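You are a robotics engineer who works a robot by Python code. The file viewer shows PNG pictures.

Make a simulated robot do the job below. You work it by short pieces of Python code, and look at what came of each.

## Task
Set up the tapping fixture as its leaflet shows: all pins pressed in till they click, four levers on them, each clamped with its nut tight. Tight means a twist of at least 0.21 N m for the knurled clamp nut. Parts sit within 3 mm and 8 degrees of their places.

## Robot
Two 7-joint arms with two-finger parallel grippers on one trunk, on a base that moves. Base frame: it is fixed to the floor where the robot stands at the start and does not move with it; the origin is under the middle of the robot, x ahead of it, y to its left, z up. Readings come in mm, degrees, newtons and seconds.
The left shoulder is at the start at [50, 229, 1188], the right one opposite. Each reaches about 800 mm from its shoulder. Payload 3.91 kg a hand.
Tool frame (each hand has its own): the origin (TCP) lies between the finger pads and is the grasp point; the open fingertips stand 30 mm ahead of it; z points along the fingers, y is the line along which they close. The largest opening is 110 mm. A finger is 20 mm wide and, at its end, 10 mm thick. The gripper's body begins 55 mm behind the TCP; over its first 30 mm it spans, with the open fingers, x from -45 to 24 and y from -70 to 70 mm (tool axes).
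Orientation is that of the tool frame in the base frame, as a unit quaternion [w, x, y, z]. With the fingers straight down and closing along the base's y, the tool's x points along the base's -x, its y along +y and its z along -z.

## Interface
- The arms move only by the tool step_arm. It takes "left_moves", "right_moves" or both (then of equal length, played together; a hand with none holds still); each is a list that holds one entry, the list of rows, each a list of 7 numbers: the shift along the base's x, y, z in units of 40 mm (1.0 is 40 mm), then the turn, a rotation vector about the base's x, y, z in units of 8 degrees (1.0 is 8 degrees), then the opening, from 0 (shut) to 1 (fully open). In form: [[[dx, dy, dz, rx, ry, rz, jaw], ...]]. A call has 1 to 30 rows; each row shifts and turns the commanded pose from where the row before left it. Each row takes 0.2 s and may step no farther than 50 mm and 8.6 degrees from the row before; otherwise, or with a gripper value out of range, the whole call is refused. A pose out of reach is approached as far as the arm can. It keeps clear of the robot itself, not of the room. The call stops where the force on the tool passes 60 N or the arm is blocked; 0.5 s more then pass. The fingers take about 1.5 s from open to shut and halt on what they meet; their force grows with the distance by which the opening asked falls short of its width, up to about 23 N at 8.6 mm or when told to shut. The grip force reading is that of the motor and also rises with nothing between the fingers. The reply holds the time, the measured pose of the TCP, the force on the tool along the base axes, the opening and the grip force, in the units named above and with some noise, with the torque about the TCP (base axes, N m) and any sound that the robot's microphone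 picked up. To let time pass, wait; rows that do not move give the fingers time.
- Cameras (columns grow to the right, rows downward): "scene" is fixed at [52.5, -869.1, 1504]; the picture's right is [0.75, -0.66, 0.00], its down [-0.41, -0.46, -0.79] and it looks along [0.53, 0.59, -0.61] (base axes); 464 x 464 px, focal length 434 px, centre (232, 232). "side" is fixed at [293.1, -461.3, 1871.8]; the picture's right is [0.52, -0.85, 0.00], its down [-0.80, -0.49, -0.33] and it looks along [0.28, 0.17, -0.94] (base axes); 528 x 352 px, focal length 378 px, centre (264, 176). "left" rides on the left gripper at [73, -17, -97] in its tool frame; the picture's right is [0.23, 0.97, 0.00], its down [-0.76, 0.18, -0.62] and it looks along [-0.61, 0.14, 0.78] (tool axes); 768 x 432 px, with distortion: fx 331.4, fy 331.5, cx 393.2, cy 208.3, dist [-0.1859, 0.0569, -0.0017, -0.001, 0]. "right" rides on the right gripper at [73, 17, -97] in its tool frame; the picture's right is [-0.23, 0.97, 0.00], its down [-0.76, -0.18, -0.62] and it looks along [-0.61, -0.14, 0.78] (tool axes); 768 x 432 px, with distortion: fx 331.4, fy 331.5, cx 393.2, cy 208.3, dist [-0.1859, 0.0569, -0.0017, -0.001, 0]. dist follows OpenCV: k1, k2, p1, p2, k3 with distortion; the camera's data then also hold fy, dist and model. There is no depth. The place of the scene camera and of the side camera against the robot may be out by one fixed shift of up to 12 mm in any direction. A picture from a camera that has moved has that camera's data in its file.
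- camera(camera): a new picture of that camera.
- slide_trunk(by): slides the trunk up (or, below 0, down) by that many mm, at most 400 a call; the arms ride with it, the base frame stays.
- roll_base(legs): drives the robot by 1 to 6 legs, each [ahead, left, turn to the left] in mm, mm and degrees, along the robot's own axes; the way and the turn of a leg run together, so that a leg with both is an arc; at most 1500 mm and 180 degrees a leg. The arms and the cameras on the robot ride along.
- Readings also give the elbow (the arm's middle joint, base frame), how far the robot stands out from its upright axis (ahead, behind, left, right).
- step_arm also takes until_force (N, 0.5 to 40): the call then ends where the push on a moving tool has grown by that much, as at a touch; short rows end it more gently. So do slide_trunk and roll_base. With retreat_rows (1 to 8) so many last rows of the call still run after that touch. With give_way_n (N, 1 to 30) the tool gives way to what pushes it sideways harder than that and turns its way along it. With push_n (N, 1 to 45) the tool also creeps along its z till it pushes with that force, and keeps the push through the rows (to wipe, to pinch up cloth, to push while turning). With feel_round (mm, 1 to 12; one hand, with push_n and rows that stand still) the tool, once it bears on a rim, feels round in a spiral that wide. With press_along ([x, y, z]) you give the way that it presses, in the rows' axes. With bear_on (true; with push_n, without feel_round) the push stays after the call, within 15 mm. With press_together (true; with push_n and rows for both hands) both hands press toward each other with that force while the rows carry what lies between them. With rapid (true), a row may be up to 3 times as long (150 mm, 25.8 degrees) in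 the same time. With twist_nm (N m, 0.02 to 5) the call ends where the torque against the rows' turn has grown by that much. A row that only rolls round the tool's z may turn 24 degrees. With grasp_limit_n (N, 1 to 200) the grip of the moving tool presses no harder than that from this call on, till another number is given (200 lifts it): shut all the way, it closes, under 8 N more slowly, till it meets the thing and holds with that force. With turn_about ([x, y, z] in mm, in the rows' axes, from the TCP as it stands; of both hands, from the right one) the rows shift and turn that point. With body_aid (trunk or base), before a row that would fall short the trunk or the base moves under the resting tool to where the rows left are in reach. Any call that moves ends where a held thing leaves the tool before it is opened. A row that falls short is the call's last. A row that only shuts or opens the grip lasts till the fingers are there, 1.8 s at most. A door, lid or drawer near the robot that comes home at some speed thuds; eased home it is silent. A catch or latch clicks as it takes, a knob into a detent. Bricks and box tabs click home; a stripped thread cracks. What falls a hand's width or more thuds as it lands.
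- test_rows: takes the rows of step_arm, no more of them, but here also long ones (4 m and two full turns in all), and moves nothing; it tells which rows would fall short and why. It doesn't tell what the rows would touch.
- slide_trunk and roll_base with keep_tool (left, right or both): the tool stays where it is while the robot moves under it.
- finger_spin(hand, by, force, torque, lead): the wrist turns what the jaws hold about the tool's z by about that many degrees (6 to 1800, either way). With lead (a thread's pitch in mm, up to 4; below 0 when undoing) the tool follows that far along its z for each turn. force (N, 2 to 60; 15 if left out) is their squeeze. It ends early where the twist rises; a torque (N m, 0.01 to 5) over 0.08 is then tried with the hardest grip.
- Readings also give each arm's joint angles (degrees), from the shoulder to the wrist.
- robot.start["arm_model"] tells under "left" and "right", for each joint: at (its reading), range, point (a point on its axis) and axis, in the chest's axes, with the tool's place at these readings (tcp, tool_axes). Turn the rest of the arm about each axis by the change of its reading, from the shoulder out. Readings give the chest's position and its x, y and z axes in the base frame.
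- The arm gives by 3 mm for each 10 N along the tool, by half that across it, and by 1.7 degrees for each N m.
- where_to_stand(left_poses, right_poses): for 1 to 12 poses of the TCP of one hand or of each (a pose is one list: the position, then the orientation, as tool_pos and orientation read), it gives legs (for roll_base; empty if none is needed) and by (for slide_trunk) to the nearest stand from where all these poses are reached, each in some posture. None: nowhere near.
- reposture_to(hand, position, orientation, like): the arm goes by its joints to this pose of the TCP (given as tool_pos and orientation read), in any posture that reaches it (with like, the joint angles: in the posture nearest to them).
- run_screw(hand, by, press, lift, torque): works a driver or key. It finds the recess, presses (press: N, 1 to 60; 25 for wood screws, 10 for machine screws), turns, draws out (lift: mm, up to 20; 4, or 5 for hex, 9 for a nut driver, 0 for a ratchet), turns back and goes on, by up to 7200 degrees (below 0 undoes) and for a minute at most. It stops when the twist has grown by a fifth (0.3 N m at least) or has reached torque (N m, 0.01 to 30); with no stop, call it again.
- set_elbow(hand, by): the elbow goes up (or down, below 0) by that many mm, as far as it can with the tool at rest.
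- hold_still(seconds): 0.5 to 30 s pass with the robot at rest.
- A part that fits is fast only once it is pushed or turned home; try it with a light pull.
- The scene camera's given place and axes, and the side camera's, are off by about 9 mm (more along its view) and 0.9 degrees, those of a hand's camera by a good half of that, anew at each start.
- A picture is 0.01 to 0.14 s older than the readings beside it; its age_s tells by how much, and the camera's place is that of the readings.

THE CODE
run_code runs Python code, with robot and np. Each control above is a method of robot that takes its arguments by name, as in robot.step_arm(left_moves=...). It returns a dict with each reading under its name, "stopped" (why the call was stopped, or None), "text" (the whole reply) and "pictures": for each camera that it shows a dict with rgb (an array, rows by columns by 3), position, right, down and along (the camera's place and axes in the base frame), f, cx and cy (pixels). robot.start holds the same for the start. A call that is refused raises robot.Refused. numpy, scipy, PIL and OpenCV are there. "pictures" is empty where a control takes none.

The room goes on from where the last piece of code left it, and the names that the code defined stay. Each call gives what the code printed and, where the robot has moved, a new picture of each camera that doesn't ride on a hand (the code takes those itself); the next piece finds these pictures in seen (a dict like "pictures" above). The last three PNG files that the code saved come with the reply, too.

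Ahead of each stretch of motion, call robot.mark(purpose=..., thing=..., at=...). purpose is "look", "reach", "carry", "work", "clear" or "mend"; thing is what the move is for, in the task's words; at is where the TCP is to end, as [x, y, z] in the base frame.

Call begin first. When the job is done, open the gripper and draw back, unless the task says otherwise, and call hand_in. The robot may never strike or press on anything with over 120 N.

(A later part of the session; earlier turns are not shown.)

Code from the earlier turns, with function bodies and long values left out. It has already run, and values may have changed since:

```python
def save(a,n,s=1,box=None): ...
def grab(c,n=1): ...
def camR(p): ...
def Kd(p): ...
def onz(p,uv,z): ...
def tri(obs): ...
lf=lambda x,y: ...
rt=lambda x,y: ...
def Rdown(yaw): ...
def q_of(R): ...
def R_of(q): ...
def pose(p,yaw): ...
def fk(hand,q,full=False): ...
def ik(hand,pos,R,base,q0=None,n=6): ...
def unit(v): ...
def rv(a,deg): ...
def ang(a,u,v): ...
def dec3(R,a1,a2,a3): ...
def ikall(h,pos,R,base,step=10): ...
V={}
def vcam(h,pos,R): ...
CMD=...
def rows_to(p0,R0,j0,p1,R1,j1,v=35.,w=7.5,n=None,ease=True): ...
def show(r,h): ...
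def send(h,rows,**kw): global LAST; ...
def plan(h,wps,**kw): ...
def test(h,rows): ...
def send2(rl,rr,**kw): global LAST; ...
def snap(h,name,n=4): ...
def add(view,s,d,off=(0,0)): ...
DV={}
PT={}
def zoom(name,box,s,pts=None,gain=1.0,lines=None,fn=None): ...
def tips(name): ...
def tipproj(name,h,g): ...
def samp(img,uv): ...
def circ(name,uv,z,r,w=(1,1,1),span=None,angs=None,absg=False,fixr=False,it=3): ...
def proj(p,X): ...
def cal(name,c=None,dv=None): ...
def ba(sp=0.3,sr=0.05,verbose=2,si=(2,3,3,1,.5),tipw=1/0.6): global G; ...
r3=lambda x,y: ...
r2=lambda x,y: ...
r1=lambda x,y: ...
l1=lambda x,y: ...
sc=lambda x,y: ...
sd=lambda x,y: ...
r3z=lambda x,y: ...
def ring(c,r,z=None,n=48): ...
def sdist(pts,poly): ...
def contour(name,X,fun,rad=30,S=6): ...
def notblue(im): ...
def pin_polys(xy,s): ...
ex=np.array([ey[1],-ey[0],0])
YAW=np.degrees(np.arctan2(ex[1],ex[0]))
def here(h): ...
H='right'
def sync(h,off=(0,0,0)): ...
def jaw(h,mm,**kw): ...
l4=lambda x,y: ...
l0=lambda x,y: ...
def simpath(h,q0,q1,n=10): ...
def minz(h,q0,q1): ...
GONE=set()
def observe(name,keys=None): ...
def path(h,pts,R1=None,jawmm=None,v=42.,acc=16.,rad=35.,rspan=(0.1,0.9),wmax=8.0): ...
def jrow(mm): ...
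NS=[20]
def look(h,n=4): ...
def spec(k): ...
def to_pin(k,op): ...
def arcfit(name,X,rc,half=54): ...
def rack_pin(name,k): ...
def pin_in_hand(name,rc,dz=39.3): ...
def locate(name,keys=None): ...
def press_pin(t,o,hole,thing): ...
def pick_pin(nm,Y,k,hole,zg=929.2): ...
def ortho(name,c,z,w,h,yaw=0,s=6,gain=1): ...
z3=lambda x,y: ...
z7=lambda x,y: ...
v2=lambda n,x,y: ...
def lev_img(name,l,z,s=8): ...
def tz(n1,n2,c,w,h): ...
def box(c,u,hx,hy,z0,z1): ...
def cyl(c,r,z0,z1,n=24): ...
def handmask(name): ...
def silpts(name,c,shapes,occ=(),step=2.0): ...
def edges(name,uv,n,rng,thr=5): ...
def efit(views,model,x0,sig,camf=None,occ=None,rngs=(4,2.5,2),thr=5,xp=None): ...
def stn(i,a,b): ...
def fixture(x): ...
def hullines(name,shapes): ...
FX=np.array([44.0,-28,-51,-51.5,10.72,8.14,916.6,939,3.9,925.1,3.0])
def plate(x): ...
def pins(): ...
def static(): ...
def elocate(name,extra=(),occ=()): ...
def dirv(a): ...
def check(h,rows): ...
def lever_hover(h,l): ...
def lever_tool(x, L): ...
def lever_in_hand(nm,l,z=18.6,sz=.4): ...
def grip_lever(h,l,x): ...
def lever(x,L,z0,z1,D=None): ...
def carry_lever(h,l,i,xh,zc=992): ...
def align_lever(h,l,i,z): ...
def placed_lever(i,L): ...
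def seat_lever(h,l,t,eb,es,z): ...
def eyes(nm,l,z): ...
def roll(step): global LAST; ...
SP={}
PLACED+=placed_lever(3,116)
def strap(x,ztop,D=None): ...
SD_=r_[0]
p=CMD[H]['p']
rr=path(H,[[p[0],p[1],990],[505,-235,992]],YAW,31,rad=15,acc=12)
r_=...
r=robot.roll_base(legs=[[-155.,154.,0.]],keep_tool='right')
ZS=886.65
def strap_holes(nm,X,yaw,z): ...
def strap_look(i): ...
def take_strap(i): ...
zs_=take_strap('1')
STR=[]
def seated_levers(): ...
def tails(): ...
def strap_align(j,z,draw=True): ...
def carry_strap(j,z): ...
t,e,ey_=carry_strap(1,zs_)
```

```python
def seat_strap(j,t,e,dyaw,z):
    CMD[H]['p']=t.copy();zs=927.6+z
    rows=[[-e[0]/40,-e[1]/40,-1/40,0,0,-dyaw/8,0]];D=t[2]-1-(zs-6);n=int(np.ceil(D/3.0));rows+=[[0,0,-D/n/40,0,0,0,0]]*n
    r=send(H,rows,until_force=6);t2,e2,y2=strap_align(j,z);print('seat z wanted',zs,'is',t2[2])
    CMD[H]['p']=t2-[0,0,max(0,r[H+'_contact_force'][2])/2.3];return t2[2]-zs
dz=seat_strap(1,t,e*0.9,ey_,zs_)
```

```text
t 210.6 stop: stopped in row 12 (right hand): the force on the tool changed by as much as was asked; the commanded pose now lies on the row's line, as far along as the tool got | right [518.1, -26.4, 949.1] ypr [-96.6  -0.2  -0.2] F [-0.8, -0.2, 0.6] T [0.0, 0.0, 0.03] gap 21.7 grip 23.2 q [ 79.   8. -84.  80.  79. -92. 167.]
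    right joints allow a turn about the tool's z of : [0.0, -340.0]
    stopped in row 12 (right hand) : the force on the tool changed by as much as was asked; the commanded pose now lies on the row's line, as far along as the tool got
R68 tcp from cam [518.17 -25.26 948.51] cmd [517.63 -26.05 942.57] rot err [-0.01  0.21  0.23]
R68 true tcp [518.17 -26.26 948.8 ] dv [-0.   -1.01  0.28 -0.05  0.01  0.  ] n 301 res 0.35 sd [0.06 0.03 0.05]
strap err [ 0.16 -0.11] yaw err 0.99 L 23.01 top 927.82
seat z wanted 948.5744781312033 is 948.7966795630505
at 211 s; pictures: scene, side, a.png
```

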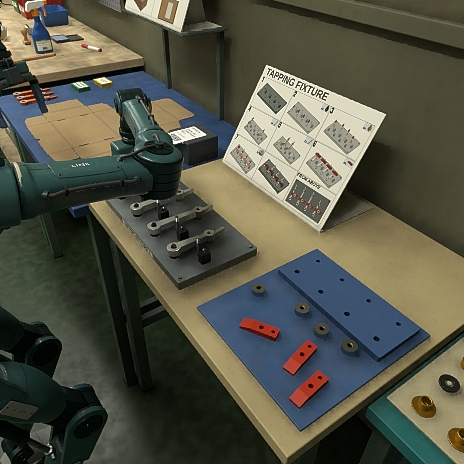

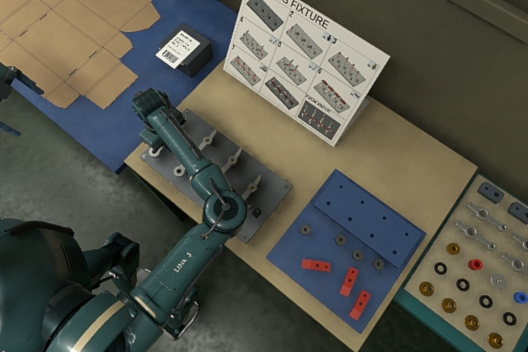

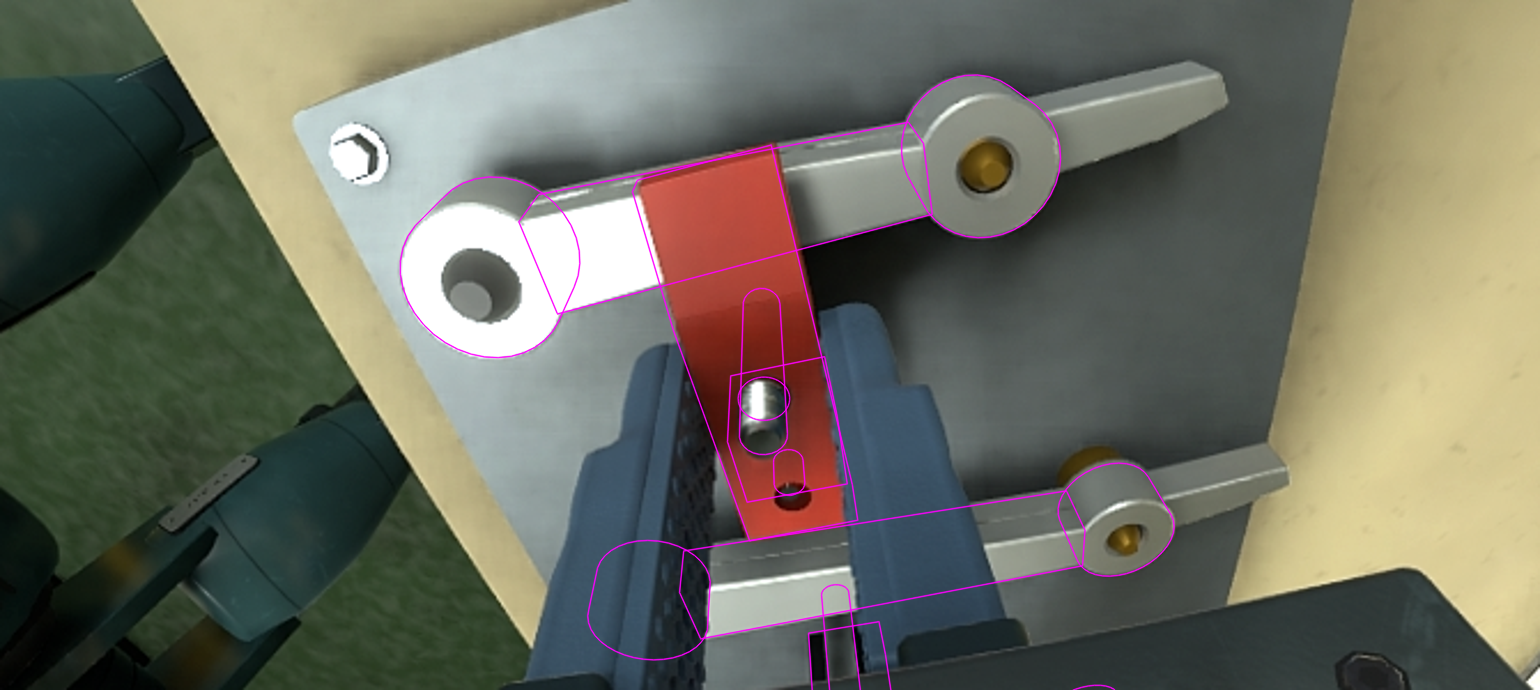

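```python
def strap_holes(nm,X,yaw,z):
    c=cal(nm);out=[]
    for a,r in ((0,4.45),(23,3.5)):
        Xg=np.r_[X[:2]+a*dirv(yaw),z];u,Y,rr,e=circ(nm,proj(c,Xg)[0],z,r,w=(1,0,0),span=2.6,it=4);out.append(Y)
        if not 920<z<940: assert abs(rr-r)<.5 and e<.25,(rr,e)
    d=out[1]-out[0];return out[0],np.degrees(np.arctan2(d[1],d[0])),np.linalg.norm(d)
def release_strap(j):
    STR.extend(strap([*stn(j,44,-28)[:2],YAW-90],927.6))
    robot.mark(purpose='clear',thing='clamp strap',at=[*CMD[H]['p'][:2],986]);jaw(H,31)
release_strap(1);zs_=take_strap('2');t,e,ey_=carry_strap(2,zs_)
```

```text
t 211.2 stop: None | right [518.2, -26.6, 949.1] ypr [-97.2  -0.1  -0.1] F [-0.7, 0.1, -0.3] T [-0.01, 0.01, 0.01] gap 30.8 grip 0.0 q [ 79.   8. -84.  80.  79. -92. 168.]
    left_mean force : [0.11, 0.2, 0.0]
    right_mean force : [-0.19, 0.22, 0.08]
    right joints allow a turn about the tool's z of : [0.0, -340.0]
t 214.9 stop: None | right [449.6, -528.3, 927.5] ypr [-67.3  -0.1  -0.2] F [0.5, -0.2, 0.7] T [0.0, -0.02, -0.01] gap 30.8 grip 0.0 q [ 68.  81. -78.  95.  86. -81.  81.]
    right joints allow a turn about the tool's z of : [90.0, -250.0]
R69 tcp from cam [ 449.98 -530.79  928.68] cmd [ 450.29 -528.21  928.  ] rot err [-0.16  0.15  0.1 ]
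R69 ['N2', 'c3h', 'c3m', 'Hk2', 'Hg2'] true tcp [ 449.63 -530.82  928.  ] dv [-0.34 -0.03 -0.67 -0.03  0.04 -0.02] max px 0.11399999999999999
strap [ 450.19 -528.31  886.65] -67.21692315832036 23.016027193435576 was [ 450.29 -528.21  -67.45]
t 216.4 stop: None | right [451.9, -526.6, 907.7] ypr [-67.3  -0.1  -0.2] F [0.9, 0.2, 0.9] T [0.0, -0.03, 0.0] gap 30.8 grip 0.0 q [ 66.  80. -79.  94.  85. -78.  81.]
    right joints allow a turn about the tool's z of : [90.0, -250.0]
R70 tcp from cam [ 450.29 -526.46  908.86] cmd [ 450.19 -528.31  908.1 ] rot err [-0.25  0.27 -0.27]
R70 ['N2', 'c3m', 'Hk2', 'Hg2'] true tcp [ 450.61 -528.13  908.19] dv [ 0.32 -1.67 -0.67 -0.   -0.06  0.02] max px 0.2115
strap [ 450.23 -528.19  886.65] -67.226513034729 22.98109892977828 was [ 450.29 -528.21  -67.45]
t 217.0 stop: None | right [451.6, -526.9, 907.6] ypr [-67.4   0.    0.3] F [0.3, -0.5, -0.2] T [-0.01, 0.05, -0.02] gap 21.7 grip 22.8 q [ 66.  80. -79.  94.  85. -78.  81.]
    left_mean force : [0.11, 0.14, -0.18]
    right_mean force : [-0.12, -0.12, -0.36]
    right joints allow a turn about the tool's z of : [90.0, -250.0]
t 220.8 stop: None | right [506.1, -116.6, 976.8] ypr [-96.9  -0.1   0.1] F [0.6, 0.0, -1.2] T [0.01, 0.02, 0.0] gap 21.7 grip 23.6 q [ 80.  25. -81.  95.  81. -96. 166.]
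    right joints allow a turn about the tool's z of : [10.0, -330.0]
R71 tcp from cam [ 505.06 -116.56  976.11] cmd [ 506.62 -117.94  976.54] rot err [-0.11 -0.04  0.03]
R71 true tcp [ 505.69 -117.38  976.66] dv [ 0.63 -0.82  0.55  0.27 -0.3  -0.12] n 324 res 0.29 sd [0.12 0.04 0.07]
strap err [-0.72  0.59] yaw err 0.21 L 22.94 top 955.12
at 221 s; pictures: scene, side, a.png
```

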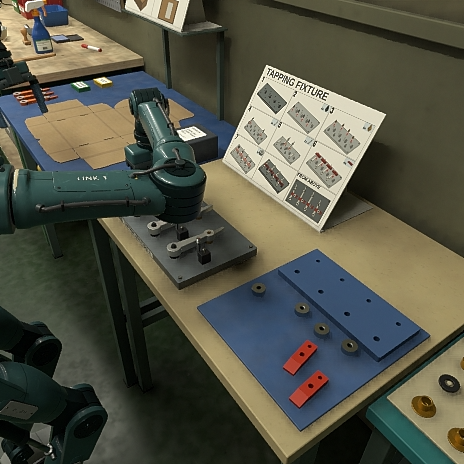

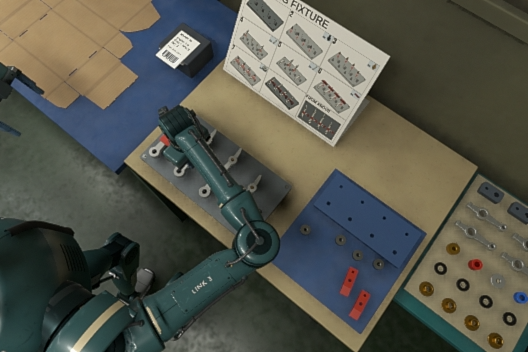

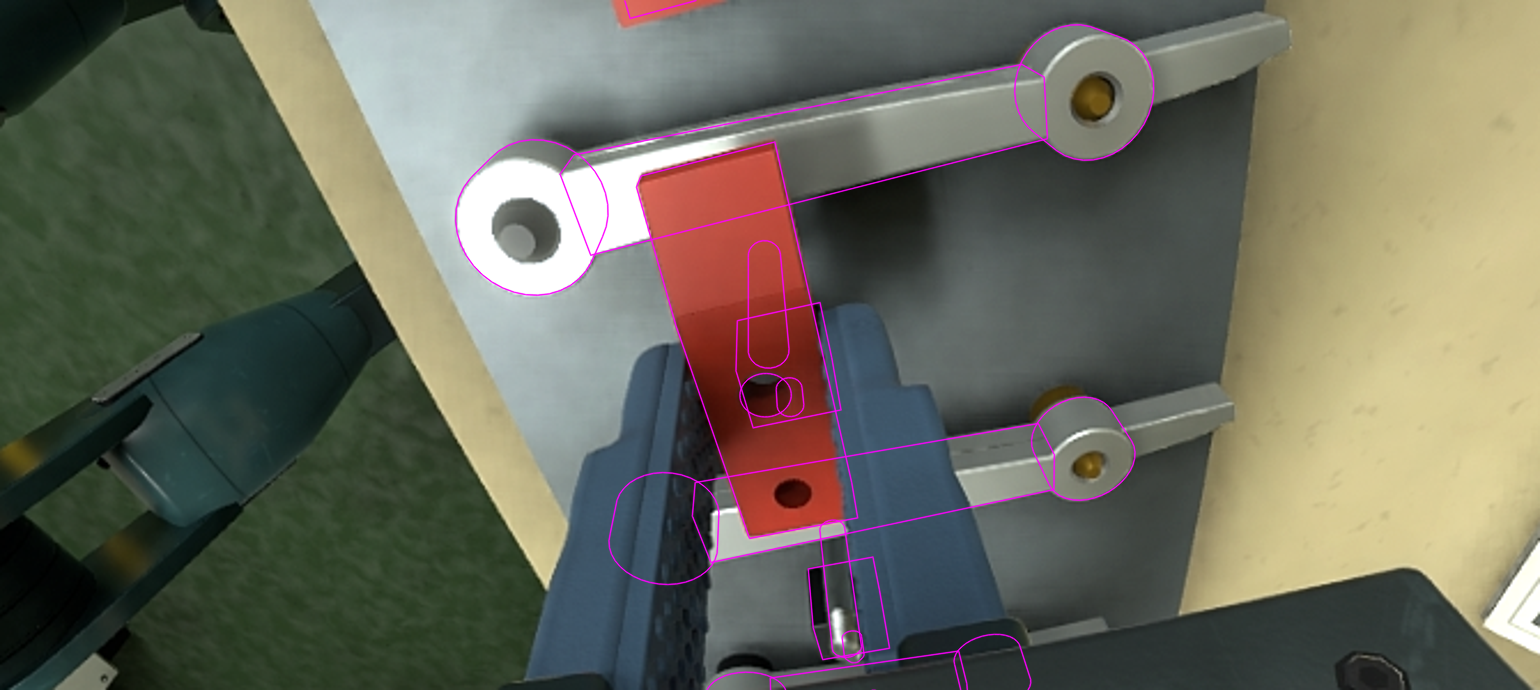

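```python
c=cal('R71')
for k,u,z in (('B2',(515,243),922.8),('S2',(1099,102),919.5),('S3',(1092,470),919.5)):
    print(k,onz(c,np.array(u)/2.3+[60,0],z)[:2]-PT[k][:2])
print(circ('R71',np.array((515,243))/2.3+[60,0],922.8,3.3,absg=True,span=1.3)[1:],PT['B2'])
dz=seat_strap(2,t,e*0.9,ey_*.5,zs_)
```

```text
B2 [-0.94 -0.13]
S2 [-0.53  0.08]
S3 [-0.81  1.02]
(array([465.78, -85.14, 922.8 ]), np.float64(3.741212534511377), np.float64(0.11834176598206936)) [466.26 -84.92 891.64]
t 223.8 stop: stopped in row 12 (right hand): the force on the tool changed by as much as was asked; the commanded pose now lies on the row's line, as far along as the tool got | right [507.6, -117.7, 949.0] ypr [-96.9  -0.1   0.1] F [0.0, 0.1, -0.2] T [-0.04, 0.02, -0.01] gap 21.7 grip 23.6 q [ 78.  25. -83.  94.  79. -93. 165.]
    right joints allow a turn about the tool's z of : [10.0, -330.0]
    stopped in row 12 (right hand) : the force on the tool changed by as much as was asked; the commanded pose now lies on the row's line, as far along as the tool got
R72 tcp from cam [ 507.01 -117.73  949.05] cmd [ 506.34 -117.91  943.14] rot err [-0.1  -0.15  0.1 ]
R72 true tcp [ 506.53 -117.91  949.16] dv [-0.49 -0.18  0.11  0.29 -0.21 -0.02] n 357 res 0.27 sd [0.07 0.02 0.05]
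strap err [-0.13  0.02] yaw err 0.83 L 22.86 top 927.62
seat z wanted 949.1435026830346 is 949.1607695566543
at 224 s; pictures: scene, side, a.png
```

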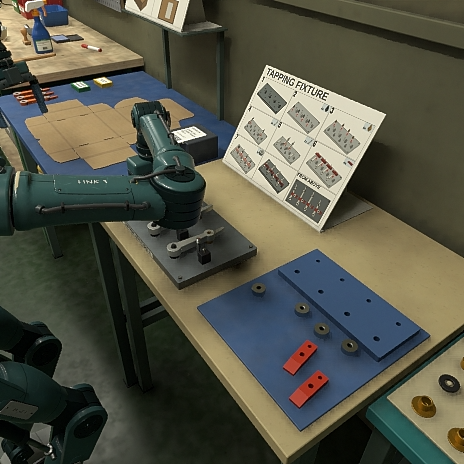

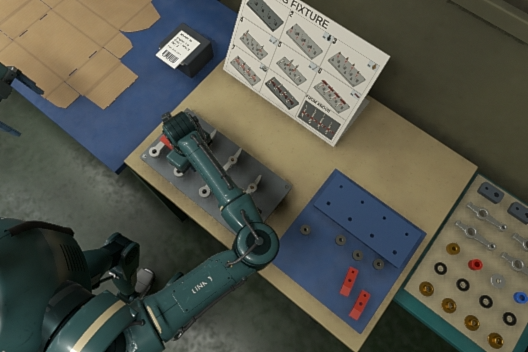

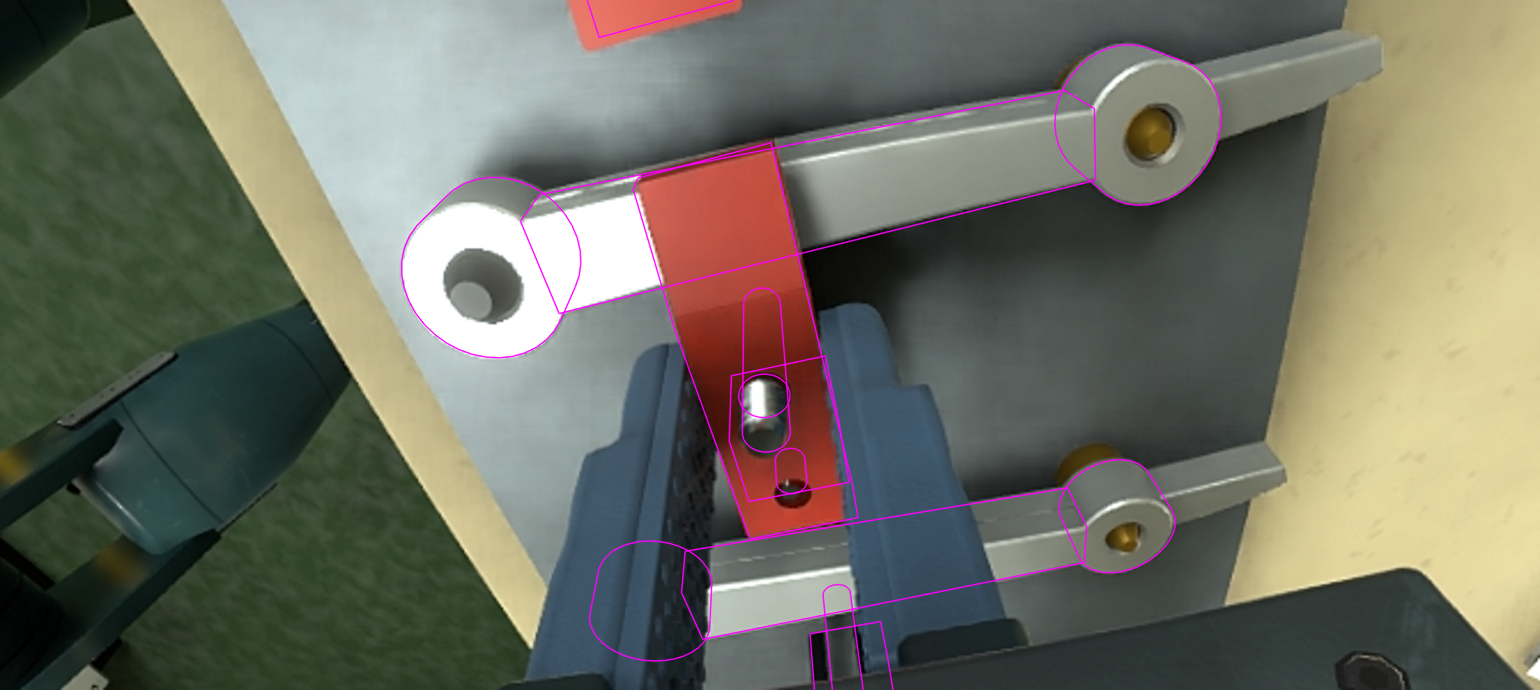

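```python
nl=look('left',6);u=proj(cal(nl),stn(1,44,-28)+[0,0,30])[0].astype(int);print(u)
zoom(nl,(u[0]-60,u[1]-45,u[0]+60,u[1]+45),12,gain=1.5,fn='a.png',lines=hullines(nl,STR))
zoom('R72',(270,0,420,60),9,fn='b.png',lines=hullines('R72',STR))
V['tmp']=dict(grab('side',6),hand='side');zoom('tmp',(135,105,215,185),12,fn='c.png',gain=1.3,lines=hullines('tmp',STR));
```

```text
L73 tcp from cam [ 368.86  278.79 1070.11] cmd [ 369.57  278.69 1070.61] rot err [-0.04 -0.06  0.01]
[394 253]
at 224 s; pictures: a.png, b.png, c.png
```

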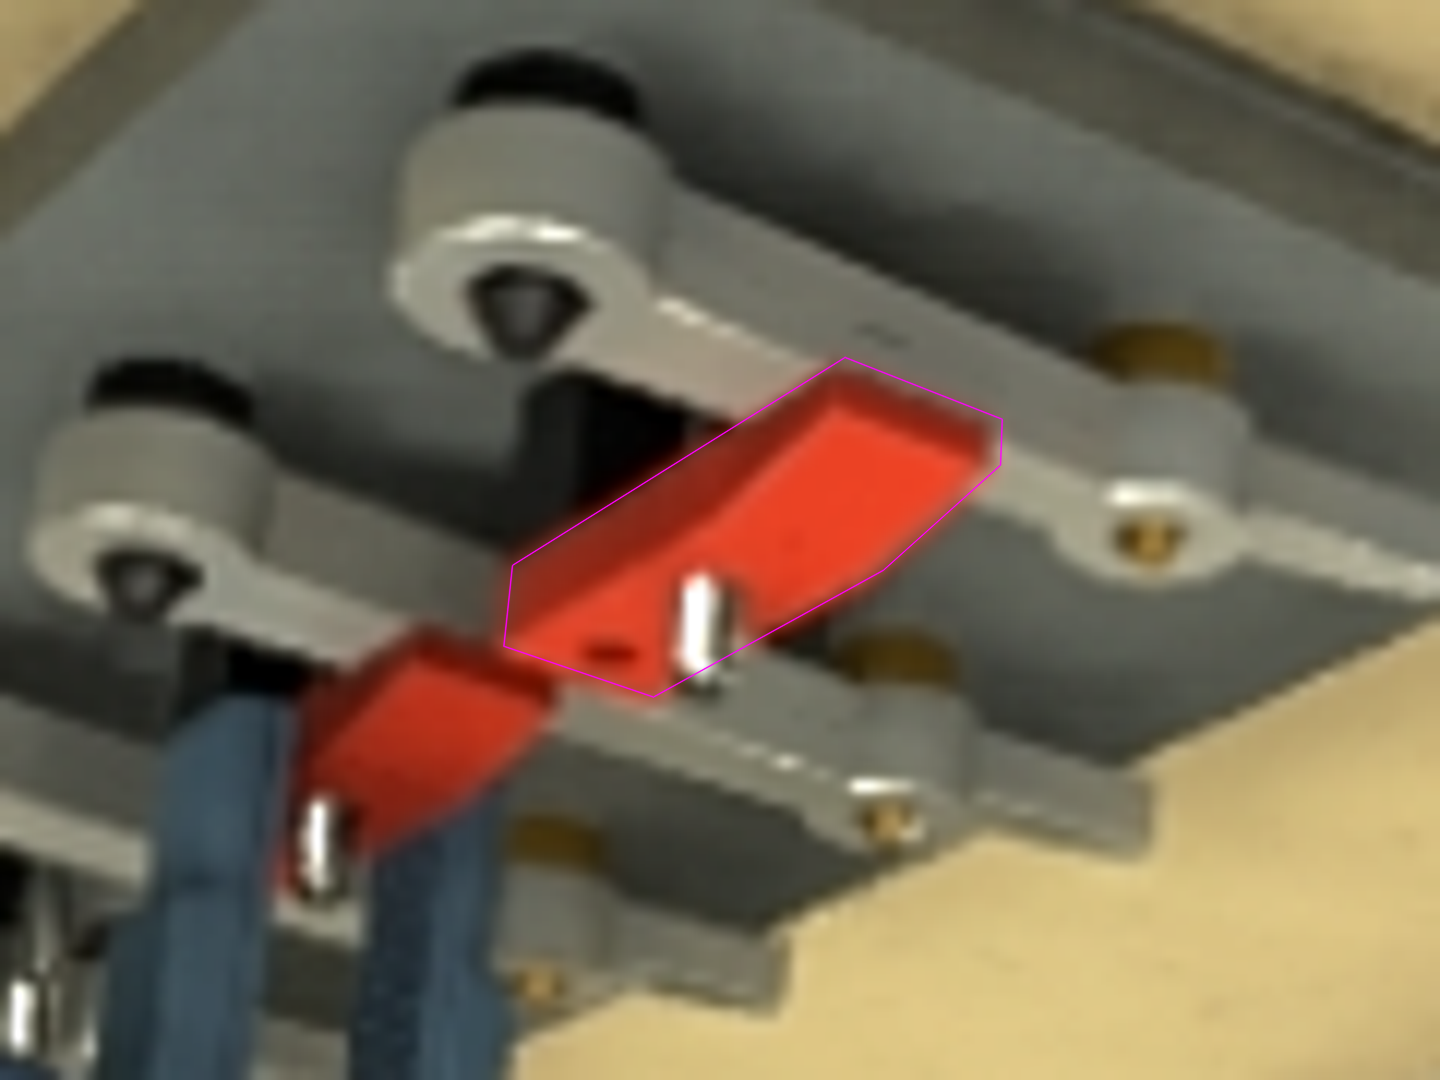

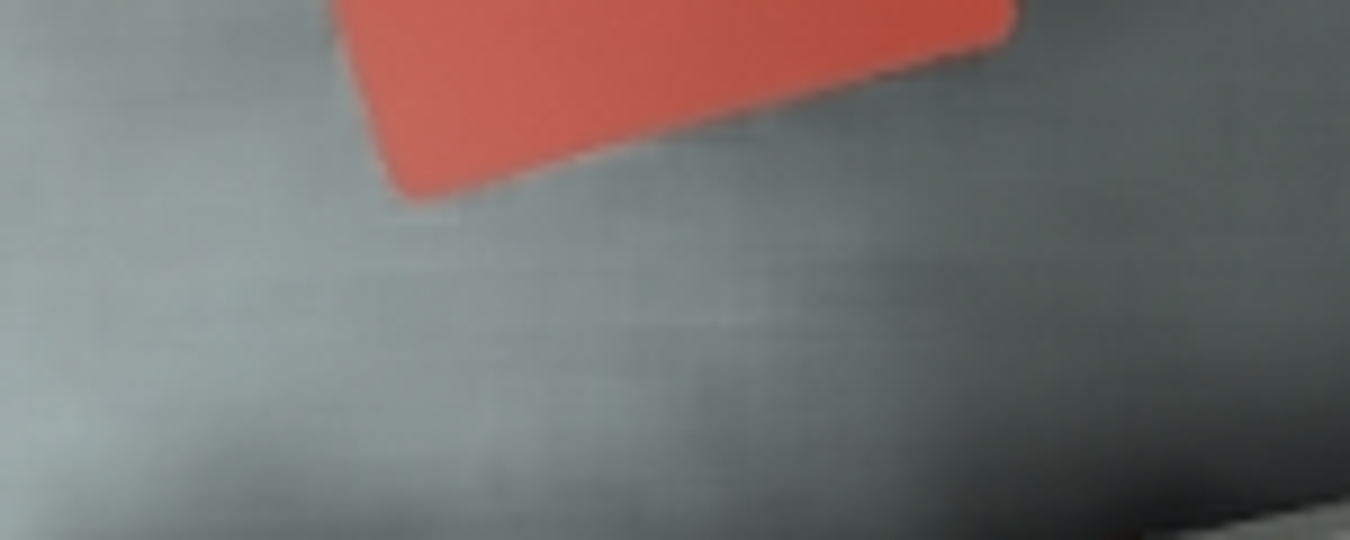

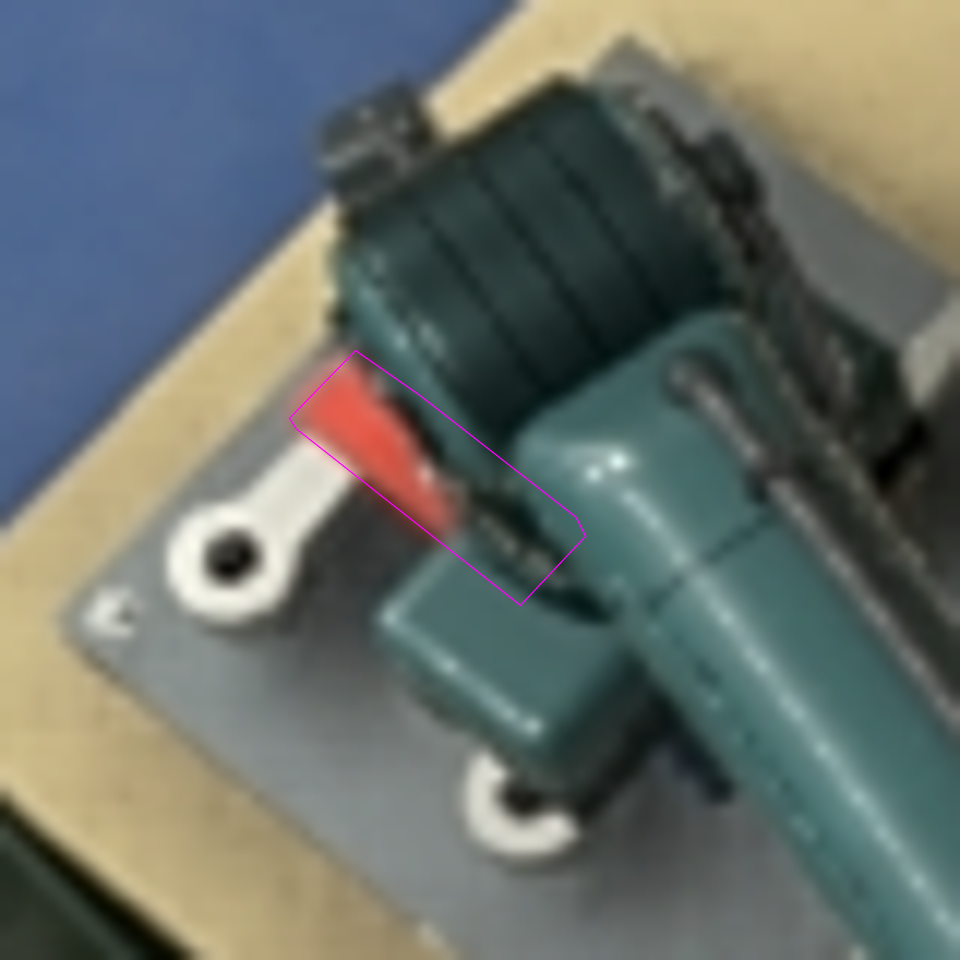

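```python
HEEL=[]
def tails(): return [box(stn(i,L+28,1),ex,18,7,903,914) for i,L in ((1,88),(2,116),(3,116),(4,88))]+[box(stn(i+1,44,-51),ex,12,10,916.6,927.6) for i in range(len(STR))]
release_strap(2);zs_=take_strap('3');t,e,ey_=carry_strap(3,zs_)
```

```text
t 224.4 stop: None | right [507.9, -117.5, 949.1] ypr [-96.9  -0.1   0.1] F [0.3, -1.1, -0.1] T [-0.01, -0.02, 0.0] gap 30.9 grip 0.1 q [ 78.  25. -83.  94.  79. -93. 165.]
    left_mean force : [0.23, -0.32, 0.04]
    right_mean force : [0.0, -0.17, -0.17]
    right joints allow a turn about the tool's z of : [10.0, -330.0]
t 228.2 stop: None | right [461.8, -615.2, 927.3] ypr [ 6.  -0.3  0.1] F [0.0, 0.8, 0.7] T [0.03, -0.04, 0.0] gap 30.9 grip 0.0 q [ 72.  80. -81.  76.  89. -80. -10.]
    right joints allow a turn about the tool's z of : [180.0, -160.0]
R74 tcp from cam [ 462.78 -617.18  927.83] cmd [ 461.3  -616.08  928.  ] rot err [ 0.   -0.25 -0.09]
R74 ['N1', 'N3', 'c4h', 'c4m'] true tcp [ 462.22 -616.71  927.17] dv [-0.56  0.48 -0.66  0.07  0.02 -0.01] max px 0.363
strap [ 461.2  -616.05  886.65] 6.132467498035142 23.06933848556868 was [ 461.3  -616.08    5.93]
t 229.6 stop: None | right [460.6, -614.5, 907.4] ypr [ 5.8 -0.2  0.1] F [0.4, -0.4, 0.8] T [0.0, 0.01, 0.03] gap 30.9 grip 0.1 q [ 70.  79. -82.  75.  89. -77. -10.]
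    right joints allow a turn about the tool's z of : [180.0, -160.0]
R75 tcp from cam [ 461.51 -615.58  906.93] cmd [ 461.2  -616.05  908.1 ] rot err [-0.04 -0.1  -0.31]
R75 ['c4h', 'c4m'] true tcp [ 460.97 -616.09  907.38] dv [-0.55 -0.51  0.45 -0.    0.   -0.  ] max px 0.048
strap [ 461.12 -616.01  886.65] 6.327601605186264 22.98748579507325 was [ 461.3  -616.08    5.93]
t 230.4 stop: None | right [461.0, -613.5, 908.8] ypr [ 5.8 -0.2  0.1] F [-0.1, 0.3, -0.8] T [0.01, 0.03, 0.01] gap 21.8 grip 23.2 q [ 70.  79. -82.  75.  89. -77. -10.]
    left_mean force : [-0.03, -0.27, 0.15]
    right_mean force : [0.13, -0.11, 0.23]
    right joints allow a turn about the tool's z of : [180.0, -160.0]
t 234.2 stop: None | right [495.4, -207.4, 977.3] ypr [-97.1   0.1  -0.1] F [-0.4, -0.3, -0.8] T [-0.01, -0.02, -0.01] gap 21.8 grip 22.5 q [ 80.  41. -80. 104.  83. -95. 159.]
    right joints allow a turn about the tool's z of : [10.0, -330.0]
R76 tcp from cam [ 495.25 -208.48  975.76] cmd [ 495.73 -209.28  975.73] rot err [ 0.07  0.09 -0.36]
R76 true tcp [ 495.71 -207.53  977.03] dv [ 0.45  0.96  1.28 -0.03  0.04  0.01] n 281 res 0.29 sd [0.1  0.05 0.07]
strap err [0.13 1.98] yaw err 0.14 L 22.69 top 956.3
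at 234 s; pictures: scene, side, a.png
```

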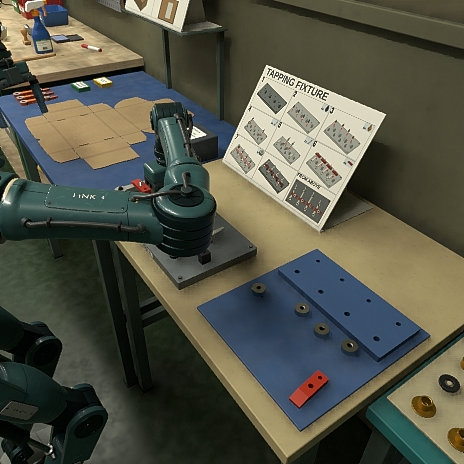

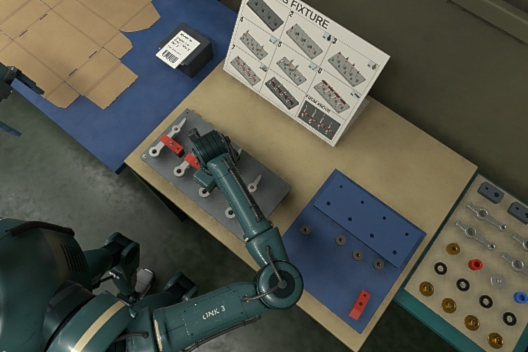

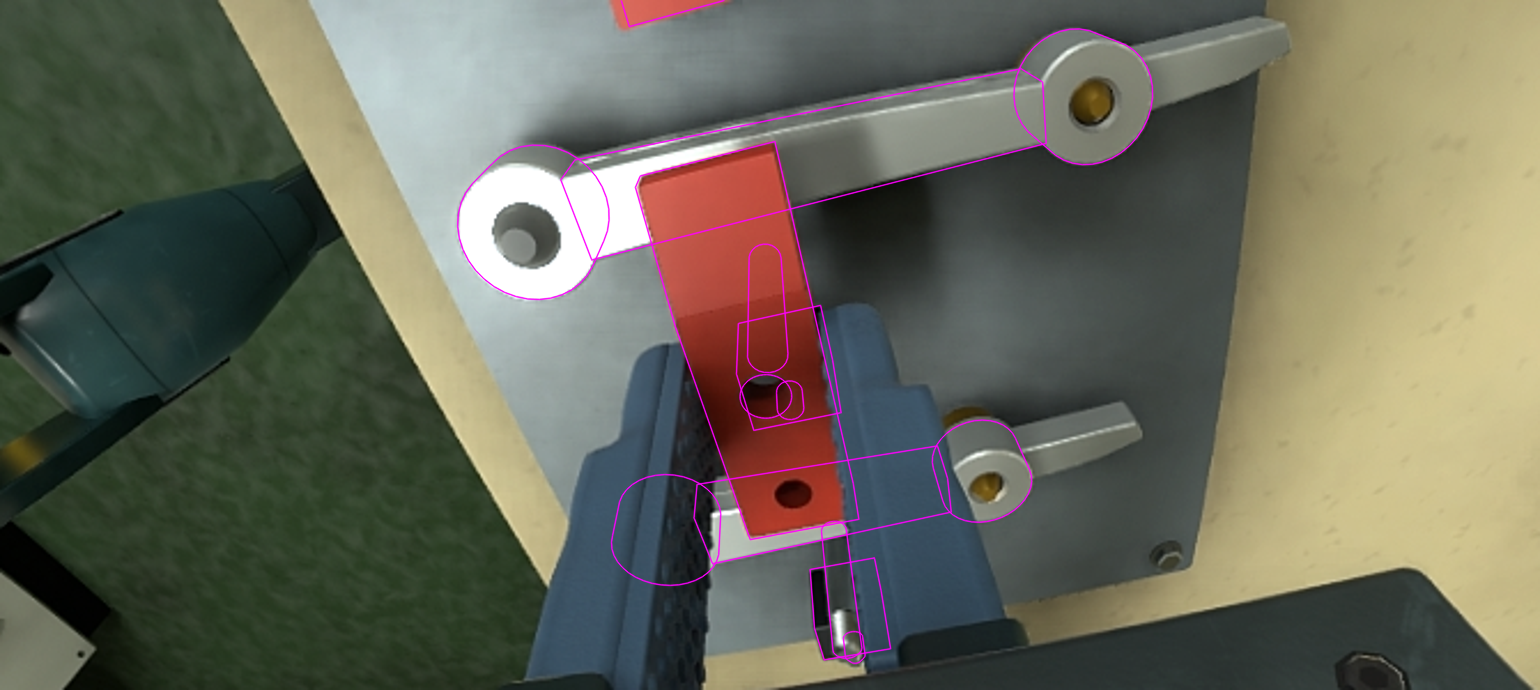

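```python
zs_=21.4;m,yaw,L=strap_holes('R76',t,YAW-90,t[2]-zs_);e=(m-stn(3,44,-28))[:2];print(e,L)
dz=seat_strap(3,t,e*0.9,0,zs_)
```

```text
[-0.01  1.57] 22.829408184125278
t 237.3 stop: stopped in row 13 (right hand): the force on the tool changed by as much as was asked; the commanded pose now lies on the row's line, as far along as the tool got | right [496.9, -210.5, 950.1] ypr [-97.1  -0.2  -0.1] F [0.1, -0.2, 0.4] T [0.01, 0.0, 0.0] gap 21.8 grip 22.7 q [ 77.  41. -82. 104.  80. -92. 159.]
    right joints allow a turn about the tool's z of : [10.0, -330.0]
    stopped in row 13 (right hand) : the force on the tool changed by as much as was asked; the commanded pose now lies on the row's line, as far along as the tool got
R77 tcp from cam [ 495.84 -210.21  950.47] cmd [ 495.72 -208.94  943.  ] rot err [-0.09  0.13 -0.25]
R77 true tcp [ 496.26 -209.28  949.71] dv [ 0.42  0.93 -0.76 -0.07  0.02 -0.16] n 319 res 0.33 sd [0.06 0.04 0.05]
strap err [ 0.16 -0.03] yaw err 0.93 L 23.09 top 928.31
seat z wanted 949.0 is 949.7074689404673
at 237 s; pictures: scene, side, a.png
```

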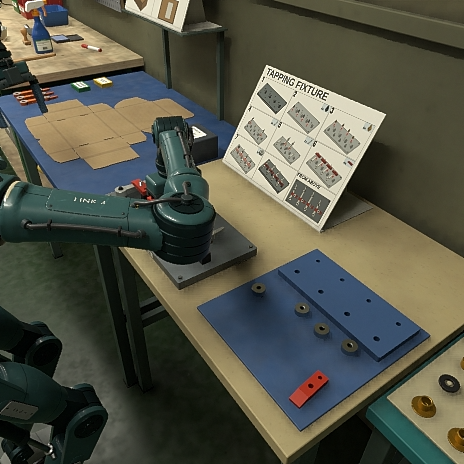

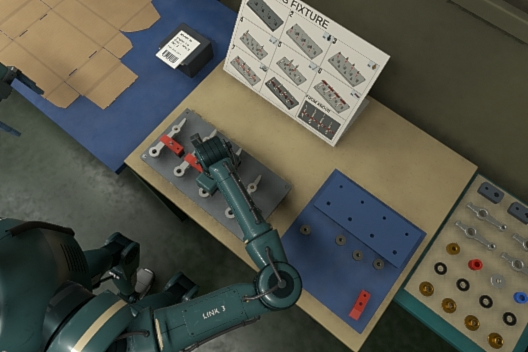

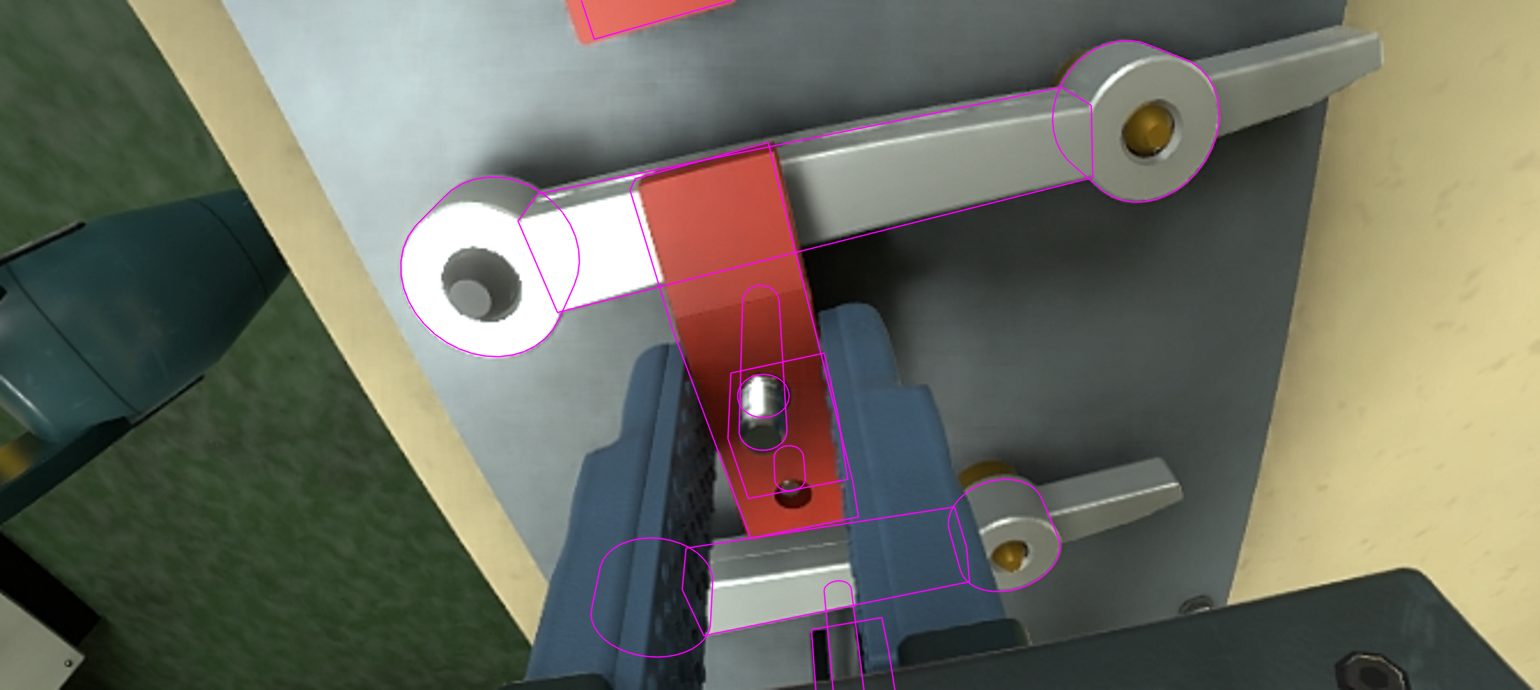

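```python
release_strap(3);zs_=take_strap('4');t,e,ey_=carry_strap(4,zs_);print(zs_)
nm='R%d'%NS[0];dv=DV[nm].copy();t_=locate(nm);DV[nm]=dv
```

```text
t 237.8 stop: None | right [496.8, -210.6, 950.0] ypr [-97.1  -0.2  -0.1] F [0.8, -0.1, 0.5] T [-0.03, 0.02, -0.03] gap 30.7 grip 0.1 q [ 77.  41. -82. 104.  80. -92. 159.]
    left_mean force : [-0.08, -0.32, 0.49]
    right_mean force : [-0.15, 0.06, 0.23]
    right joints allow a turn about the tool's z of : [10.0, -330.0]
t 241.4 stop: None | right [425.4, -666.6, 927.8] ypr [ 0.3 -0.   0.2] F [0.6, 1.0, 0.1] T [0.0, -0.01, -0.04] gap 30.7 grip 0.1 q [ 68.  84. -78.  72.  91. -80. -13.]
    right joints allow a turn about the tool's z of : [180.0, -160.0]
R78 tcp from cam [ 423.11 -665.41  926.89] cmd [ 425.69 -665.64  928.  ] rot err [0.18 0.05 0.13]
no features
strap [ 425.64 -663.76  886.65] 0.21207728852620678 23.01688611899456 was [ 425.69 -665.64    0.18]
t 242.8 stop: None | right [427.0, -663.3, 907.9] ypr [ 0.3 -0.   0.1] F [-0.4, 0.3, 1.2] T [0.03, 0.01, 0.0] gap 30.7 grip 0.1 q [ 66.  84. -79.  71.  92. -77. -13.]
    right joints allow a turn about the tool's z of : [180.0, -160.0]
R79 tcp from cam [ 425.42 -664.83  908.51] cmd [ 425.64 -663.76  908.1 ] rot err [ 0.1  -0.03  0.02]
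no features
strap [ 426.11 -664.37  886.65] 0.27662519813089487 23.07499276387316 was [ 425.69 -665.64    0.18]
t 243.3 stop: None | right [427.0, -663.3, 908.0] ypr [ 0.3 -0.1  0.1] F [0.5, 0.1, 0.7] T [-0.02, 0.02, 0.01] gap 22.0 grip 23.2 q [ 66.  84. -79.  71.  92. -77. -13.]
    left_mean force : [-0.22, 0.38, -0.13]
    right_mean force : [0.31, -0.08, -0.01]
    right joints allow a turn about the tool's z of : [180.0, -160.0]
t 246.9 stop: None | right [485.8, -299.7, 976.8] ypr [-97.1  -0.2   0. ] F [-0.5, 0.4, -1.2] T [-0.03, -0.01, 0.01] gap 22.0 grip 23.7 q [ 79.  56. -80. 108.  85. -93. 148.]
    right joints allow a turn about the tool's z of : [20.0, -320.0]
R80 tcp from cam [ 484.09 -300.43  977.27] cmd [ 484.8  -300.8   976.55] rot err [-0.08 -0.06 -0.37]
R80 true tcp [ 485.06 -300.52  977.3 ] dv [ 0.97 -0.09  0.03 -0.02  0.03  0.01] n 200 res 0.39 sd [0.08 0.08 0.1 ]
strap err [0.35 0.37] yaw err -0.25 L 23.07 top 955.74
21.55493880472602
R80 ['Hk1', 'Hg1'] true tcp [ 485.29 -299.96  976.99] dv [ 1.2   0.47 -0.28  0.   -0.01  0.01] max px 0.0465
at 247 s; pictures: scene, side, a.png
```

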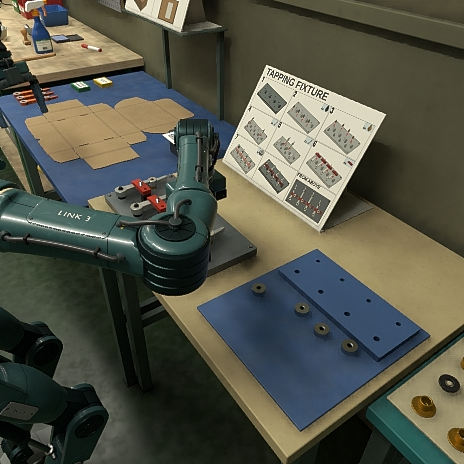

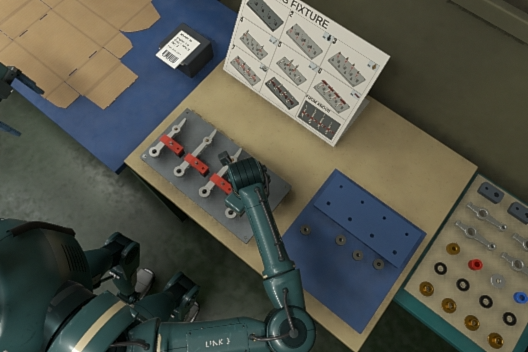

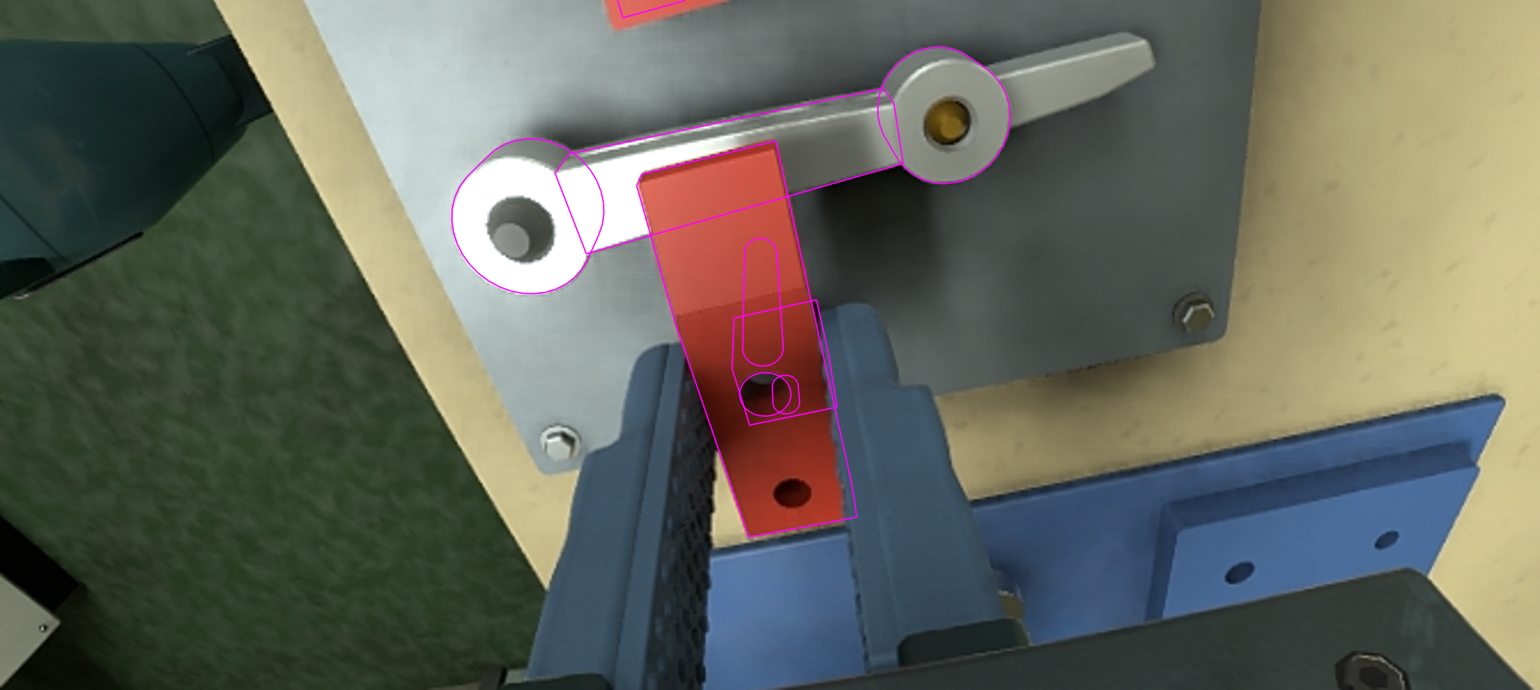

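```python
dz=seat_strap(4,t,e+[0.1,0.25],ey_,zs_)
def nutimg(v,k,s=14,r=32):
    u=proj(cal(v),PT[k]-[0,0,8])[0].astype(int)
    return zoom(v,(u[0]-r,u[1]-r,u[0]+r,u[1]+r),11,gain=1.5,lines=[ring(PT[k],13.5),ring(PT[k],13.5,875.6)])
save(np.vstack([np.hstack([nutimg('R46','N1'),nutimg('R38','N1')]),np.hstack([nutimg('R3','N4'),nutimg('R69','N2')])]),'b.png')
print([PT['N%d'%i] for i in (1,2,3,4)])
```

```text
t 250.0 stop: stopped in row 13 (right hand): the force on the tool changed by as much as was asked; the commanded pose now lies on the row's line, as far along as the tool got | right [484.7, -301.6, 948.6] ypr [-96.5  -0.2   0. ] F [1.7, -0.2, 0.8] T [-0.05, -0.03, 0.0] gap 22.0 grip 22.7 q [ 76.  56. -81. 108.  82. -90. 147.]
    right joints allow a turn about the tool's z of : [20.0, -320.0]
    stopped in row 13 (right hand) : the force on the tool changed by as much as was asked; the commanded pose now lies on the row's line, as far along as the tool got
R81 tcp from cam [ 483.1  -301.72  949.09] cmd [ 484.61 -301.14  943.15] rot err [-0.15  0.01 -0.04]
R81 true tcp [ 484.5  -301.72  949.45] dv [ 1.4  -0.01  0.36 -0.01  0.01 -0.01] n 213 res 0.26 sd [0.05 0.05 0.07]
strap err [-0.34 -0.68] yaw err 0.57 L 23.21 top 927.9
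seat z wanted 949.154938804726 is 949.4531789271974
[array([ 514.11, -455.86,  891.19]), array([ 539.34, -548.08,  891.16]), array([ 528.11, -604.31,  891.22]), array([ 535.53, -660.21,  891.25])]
at 250 s; pictures: scene, side, a.png, b.png
```

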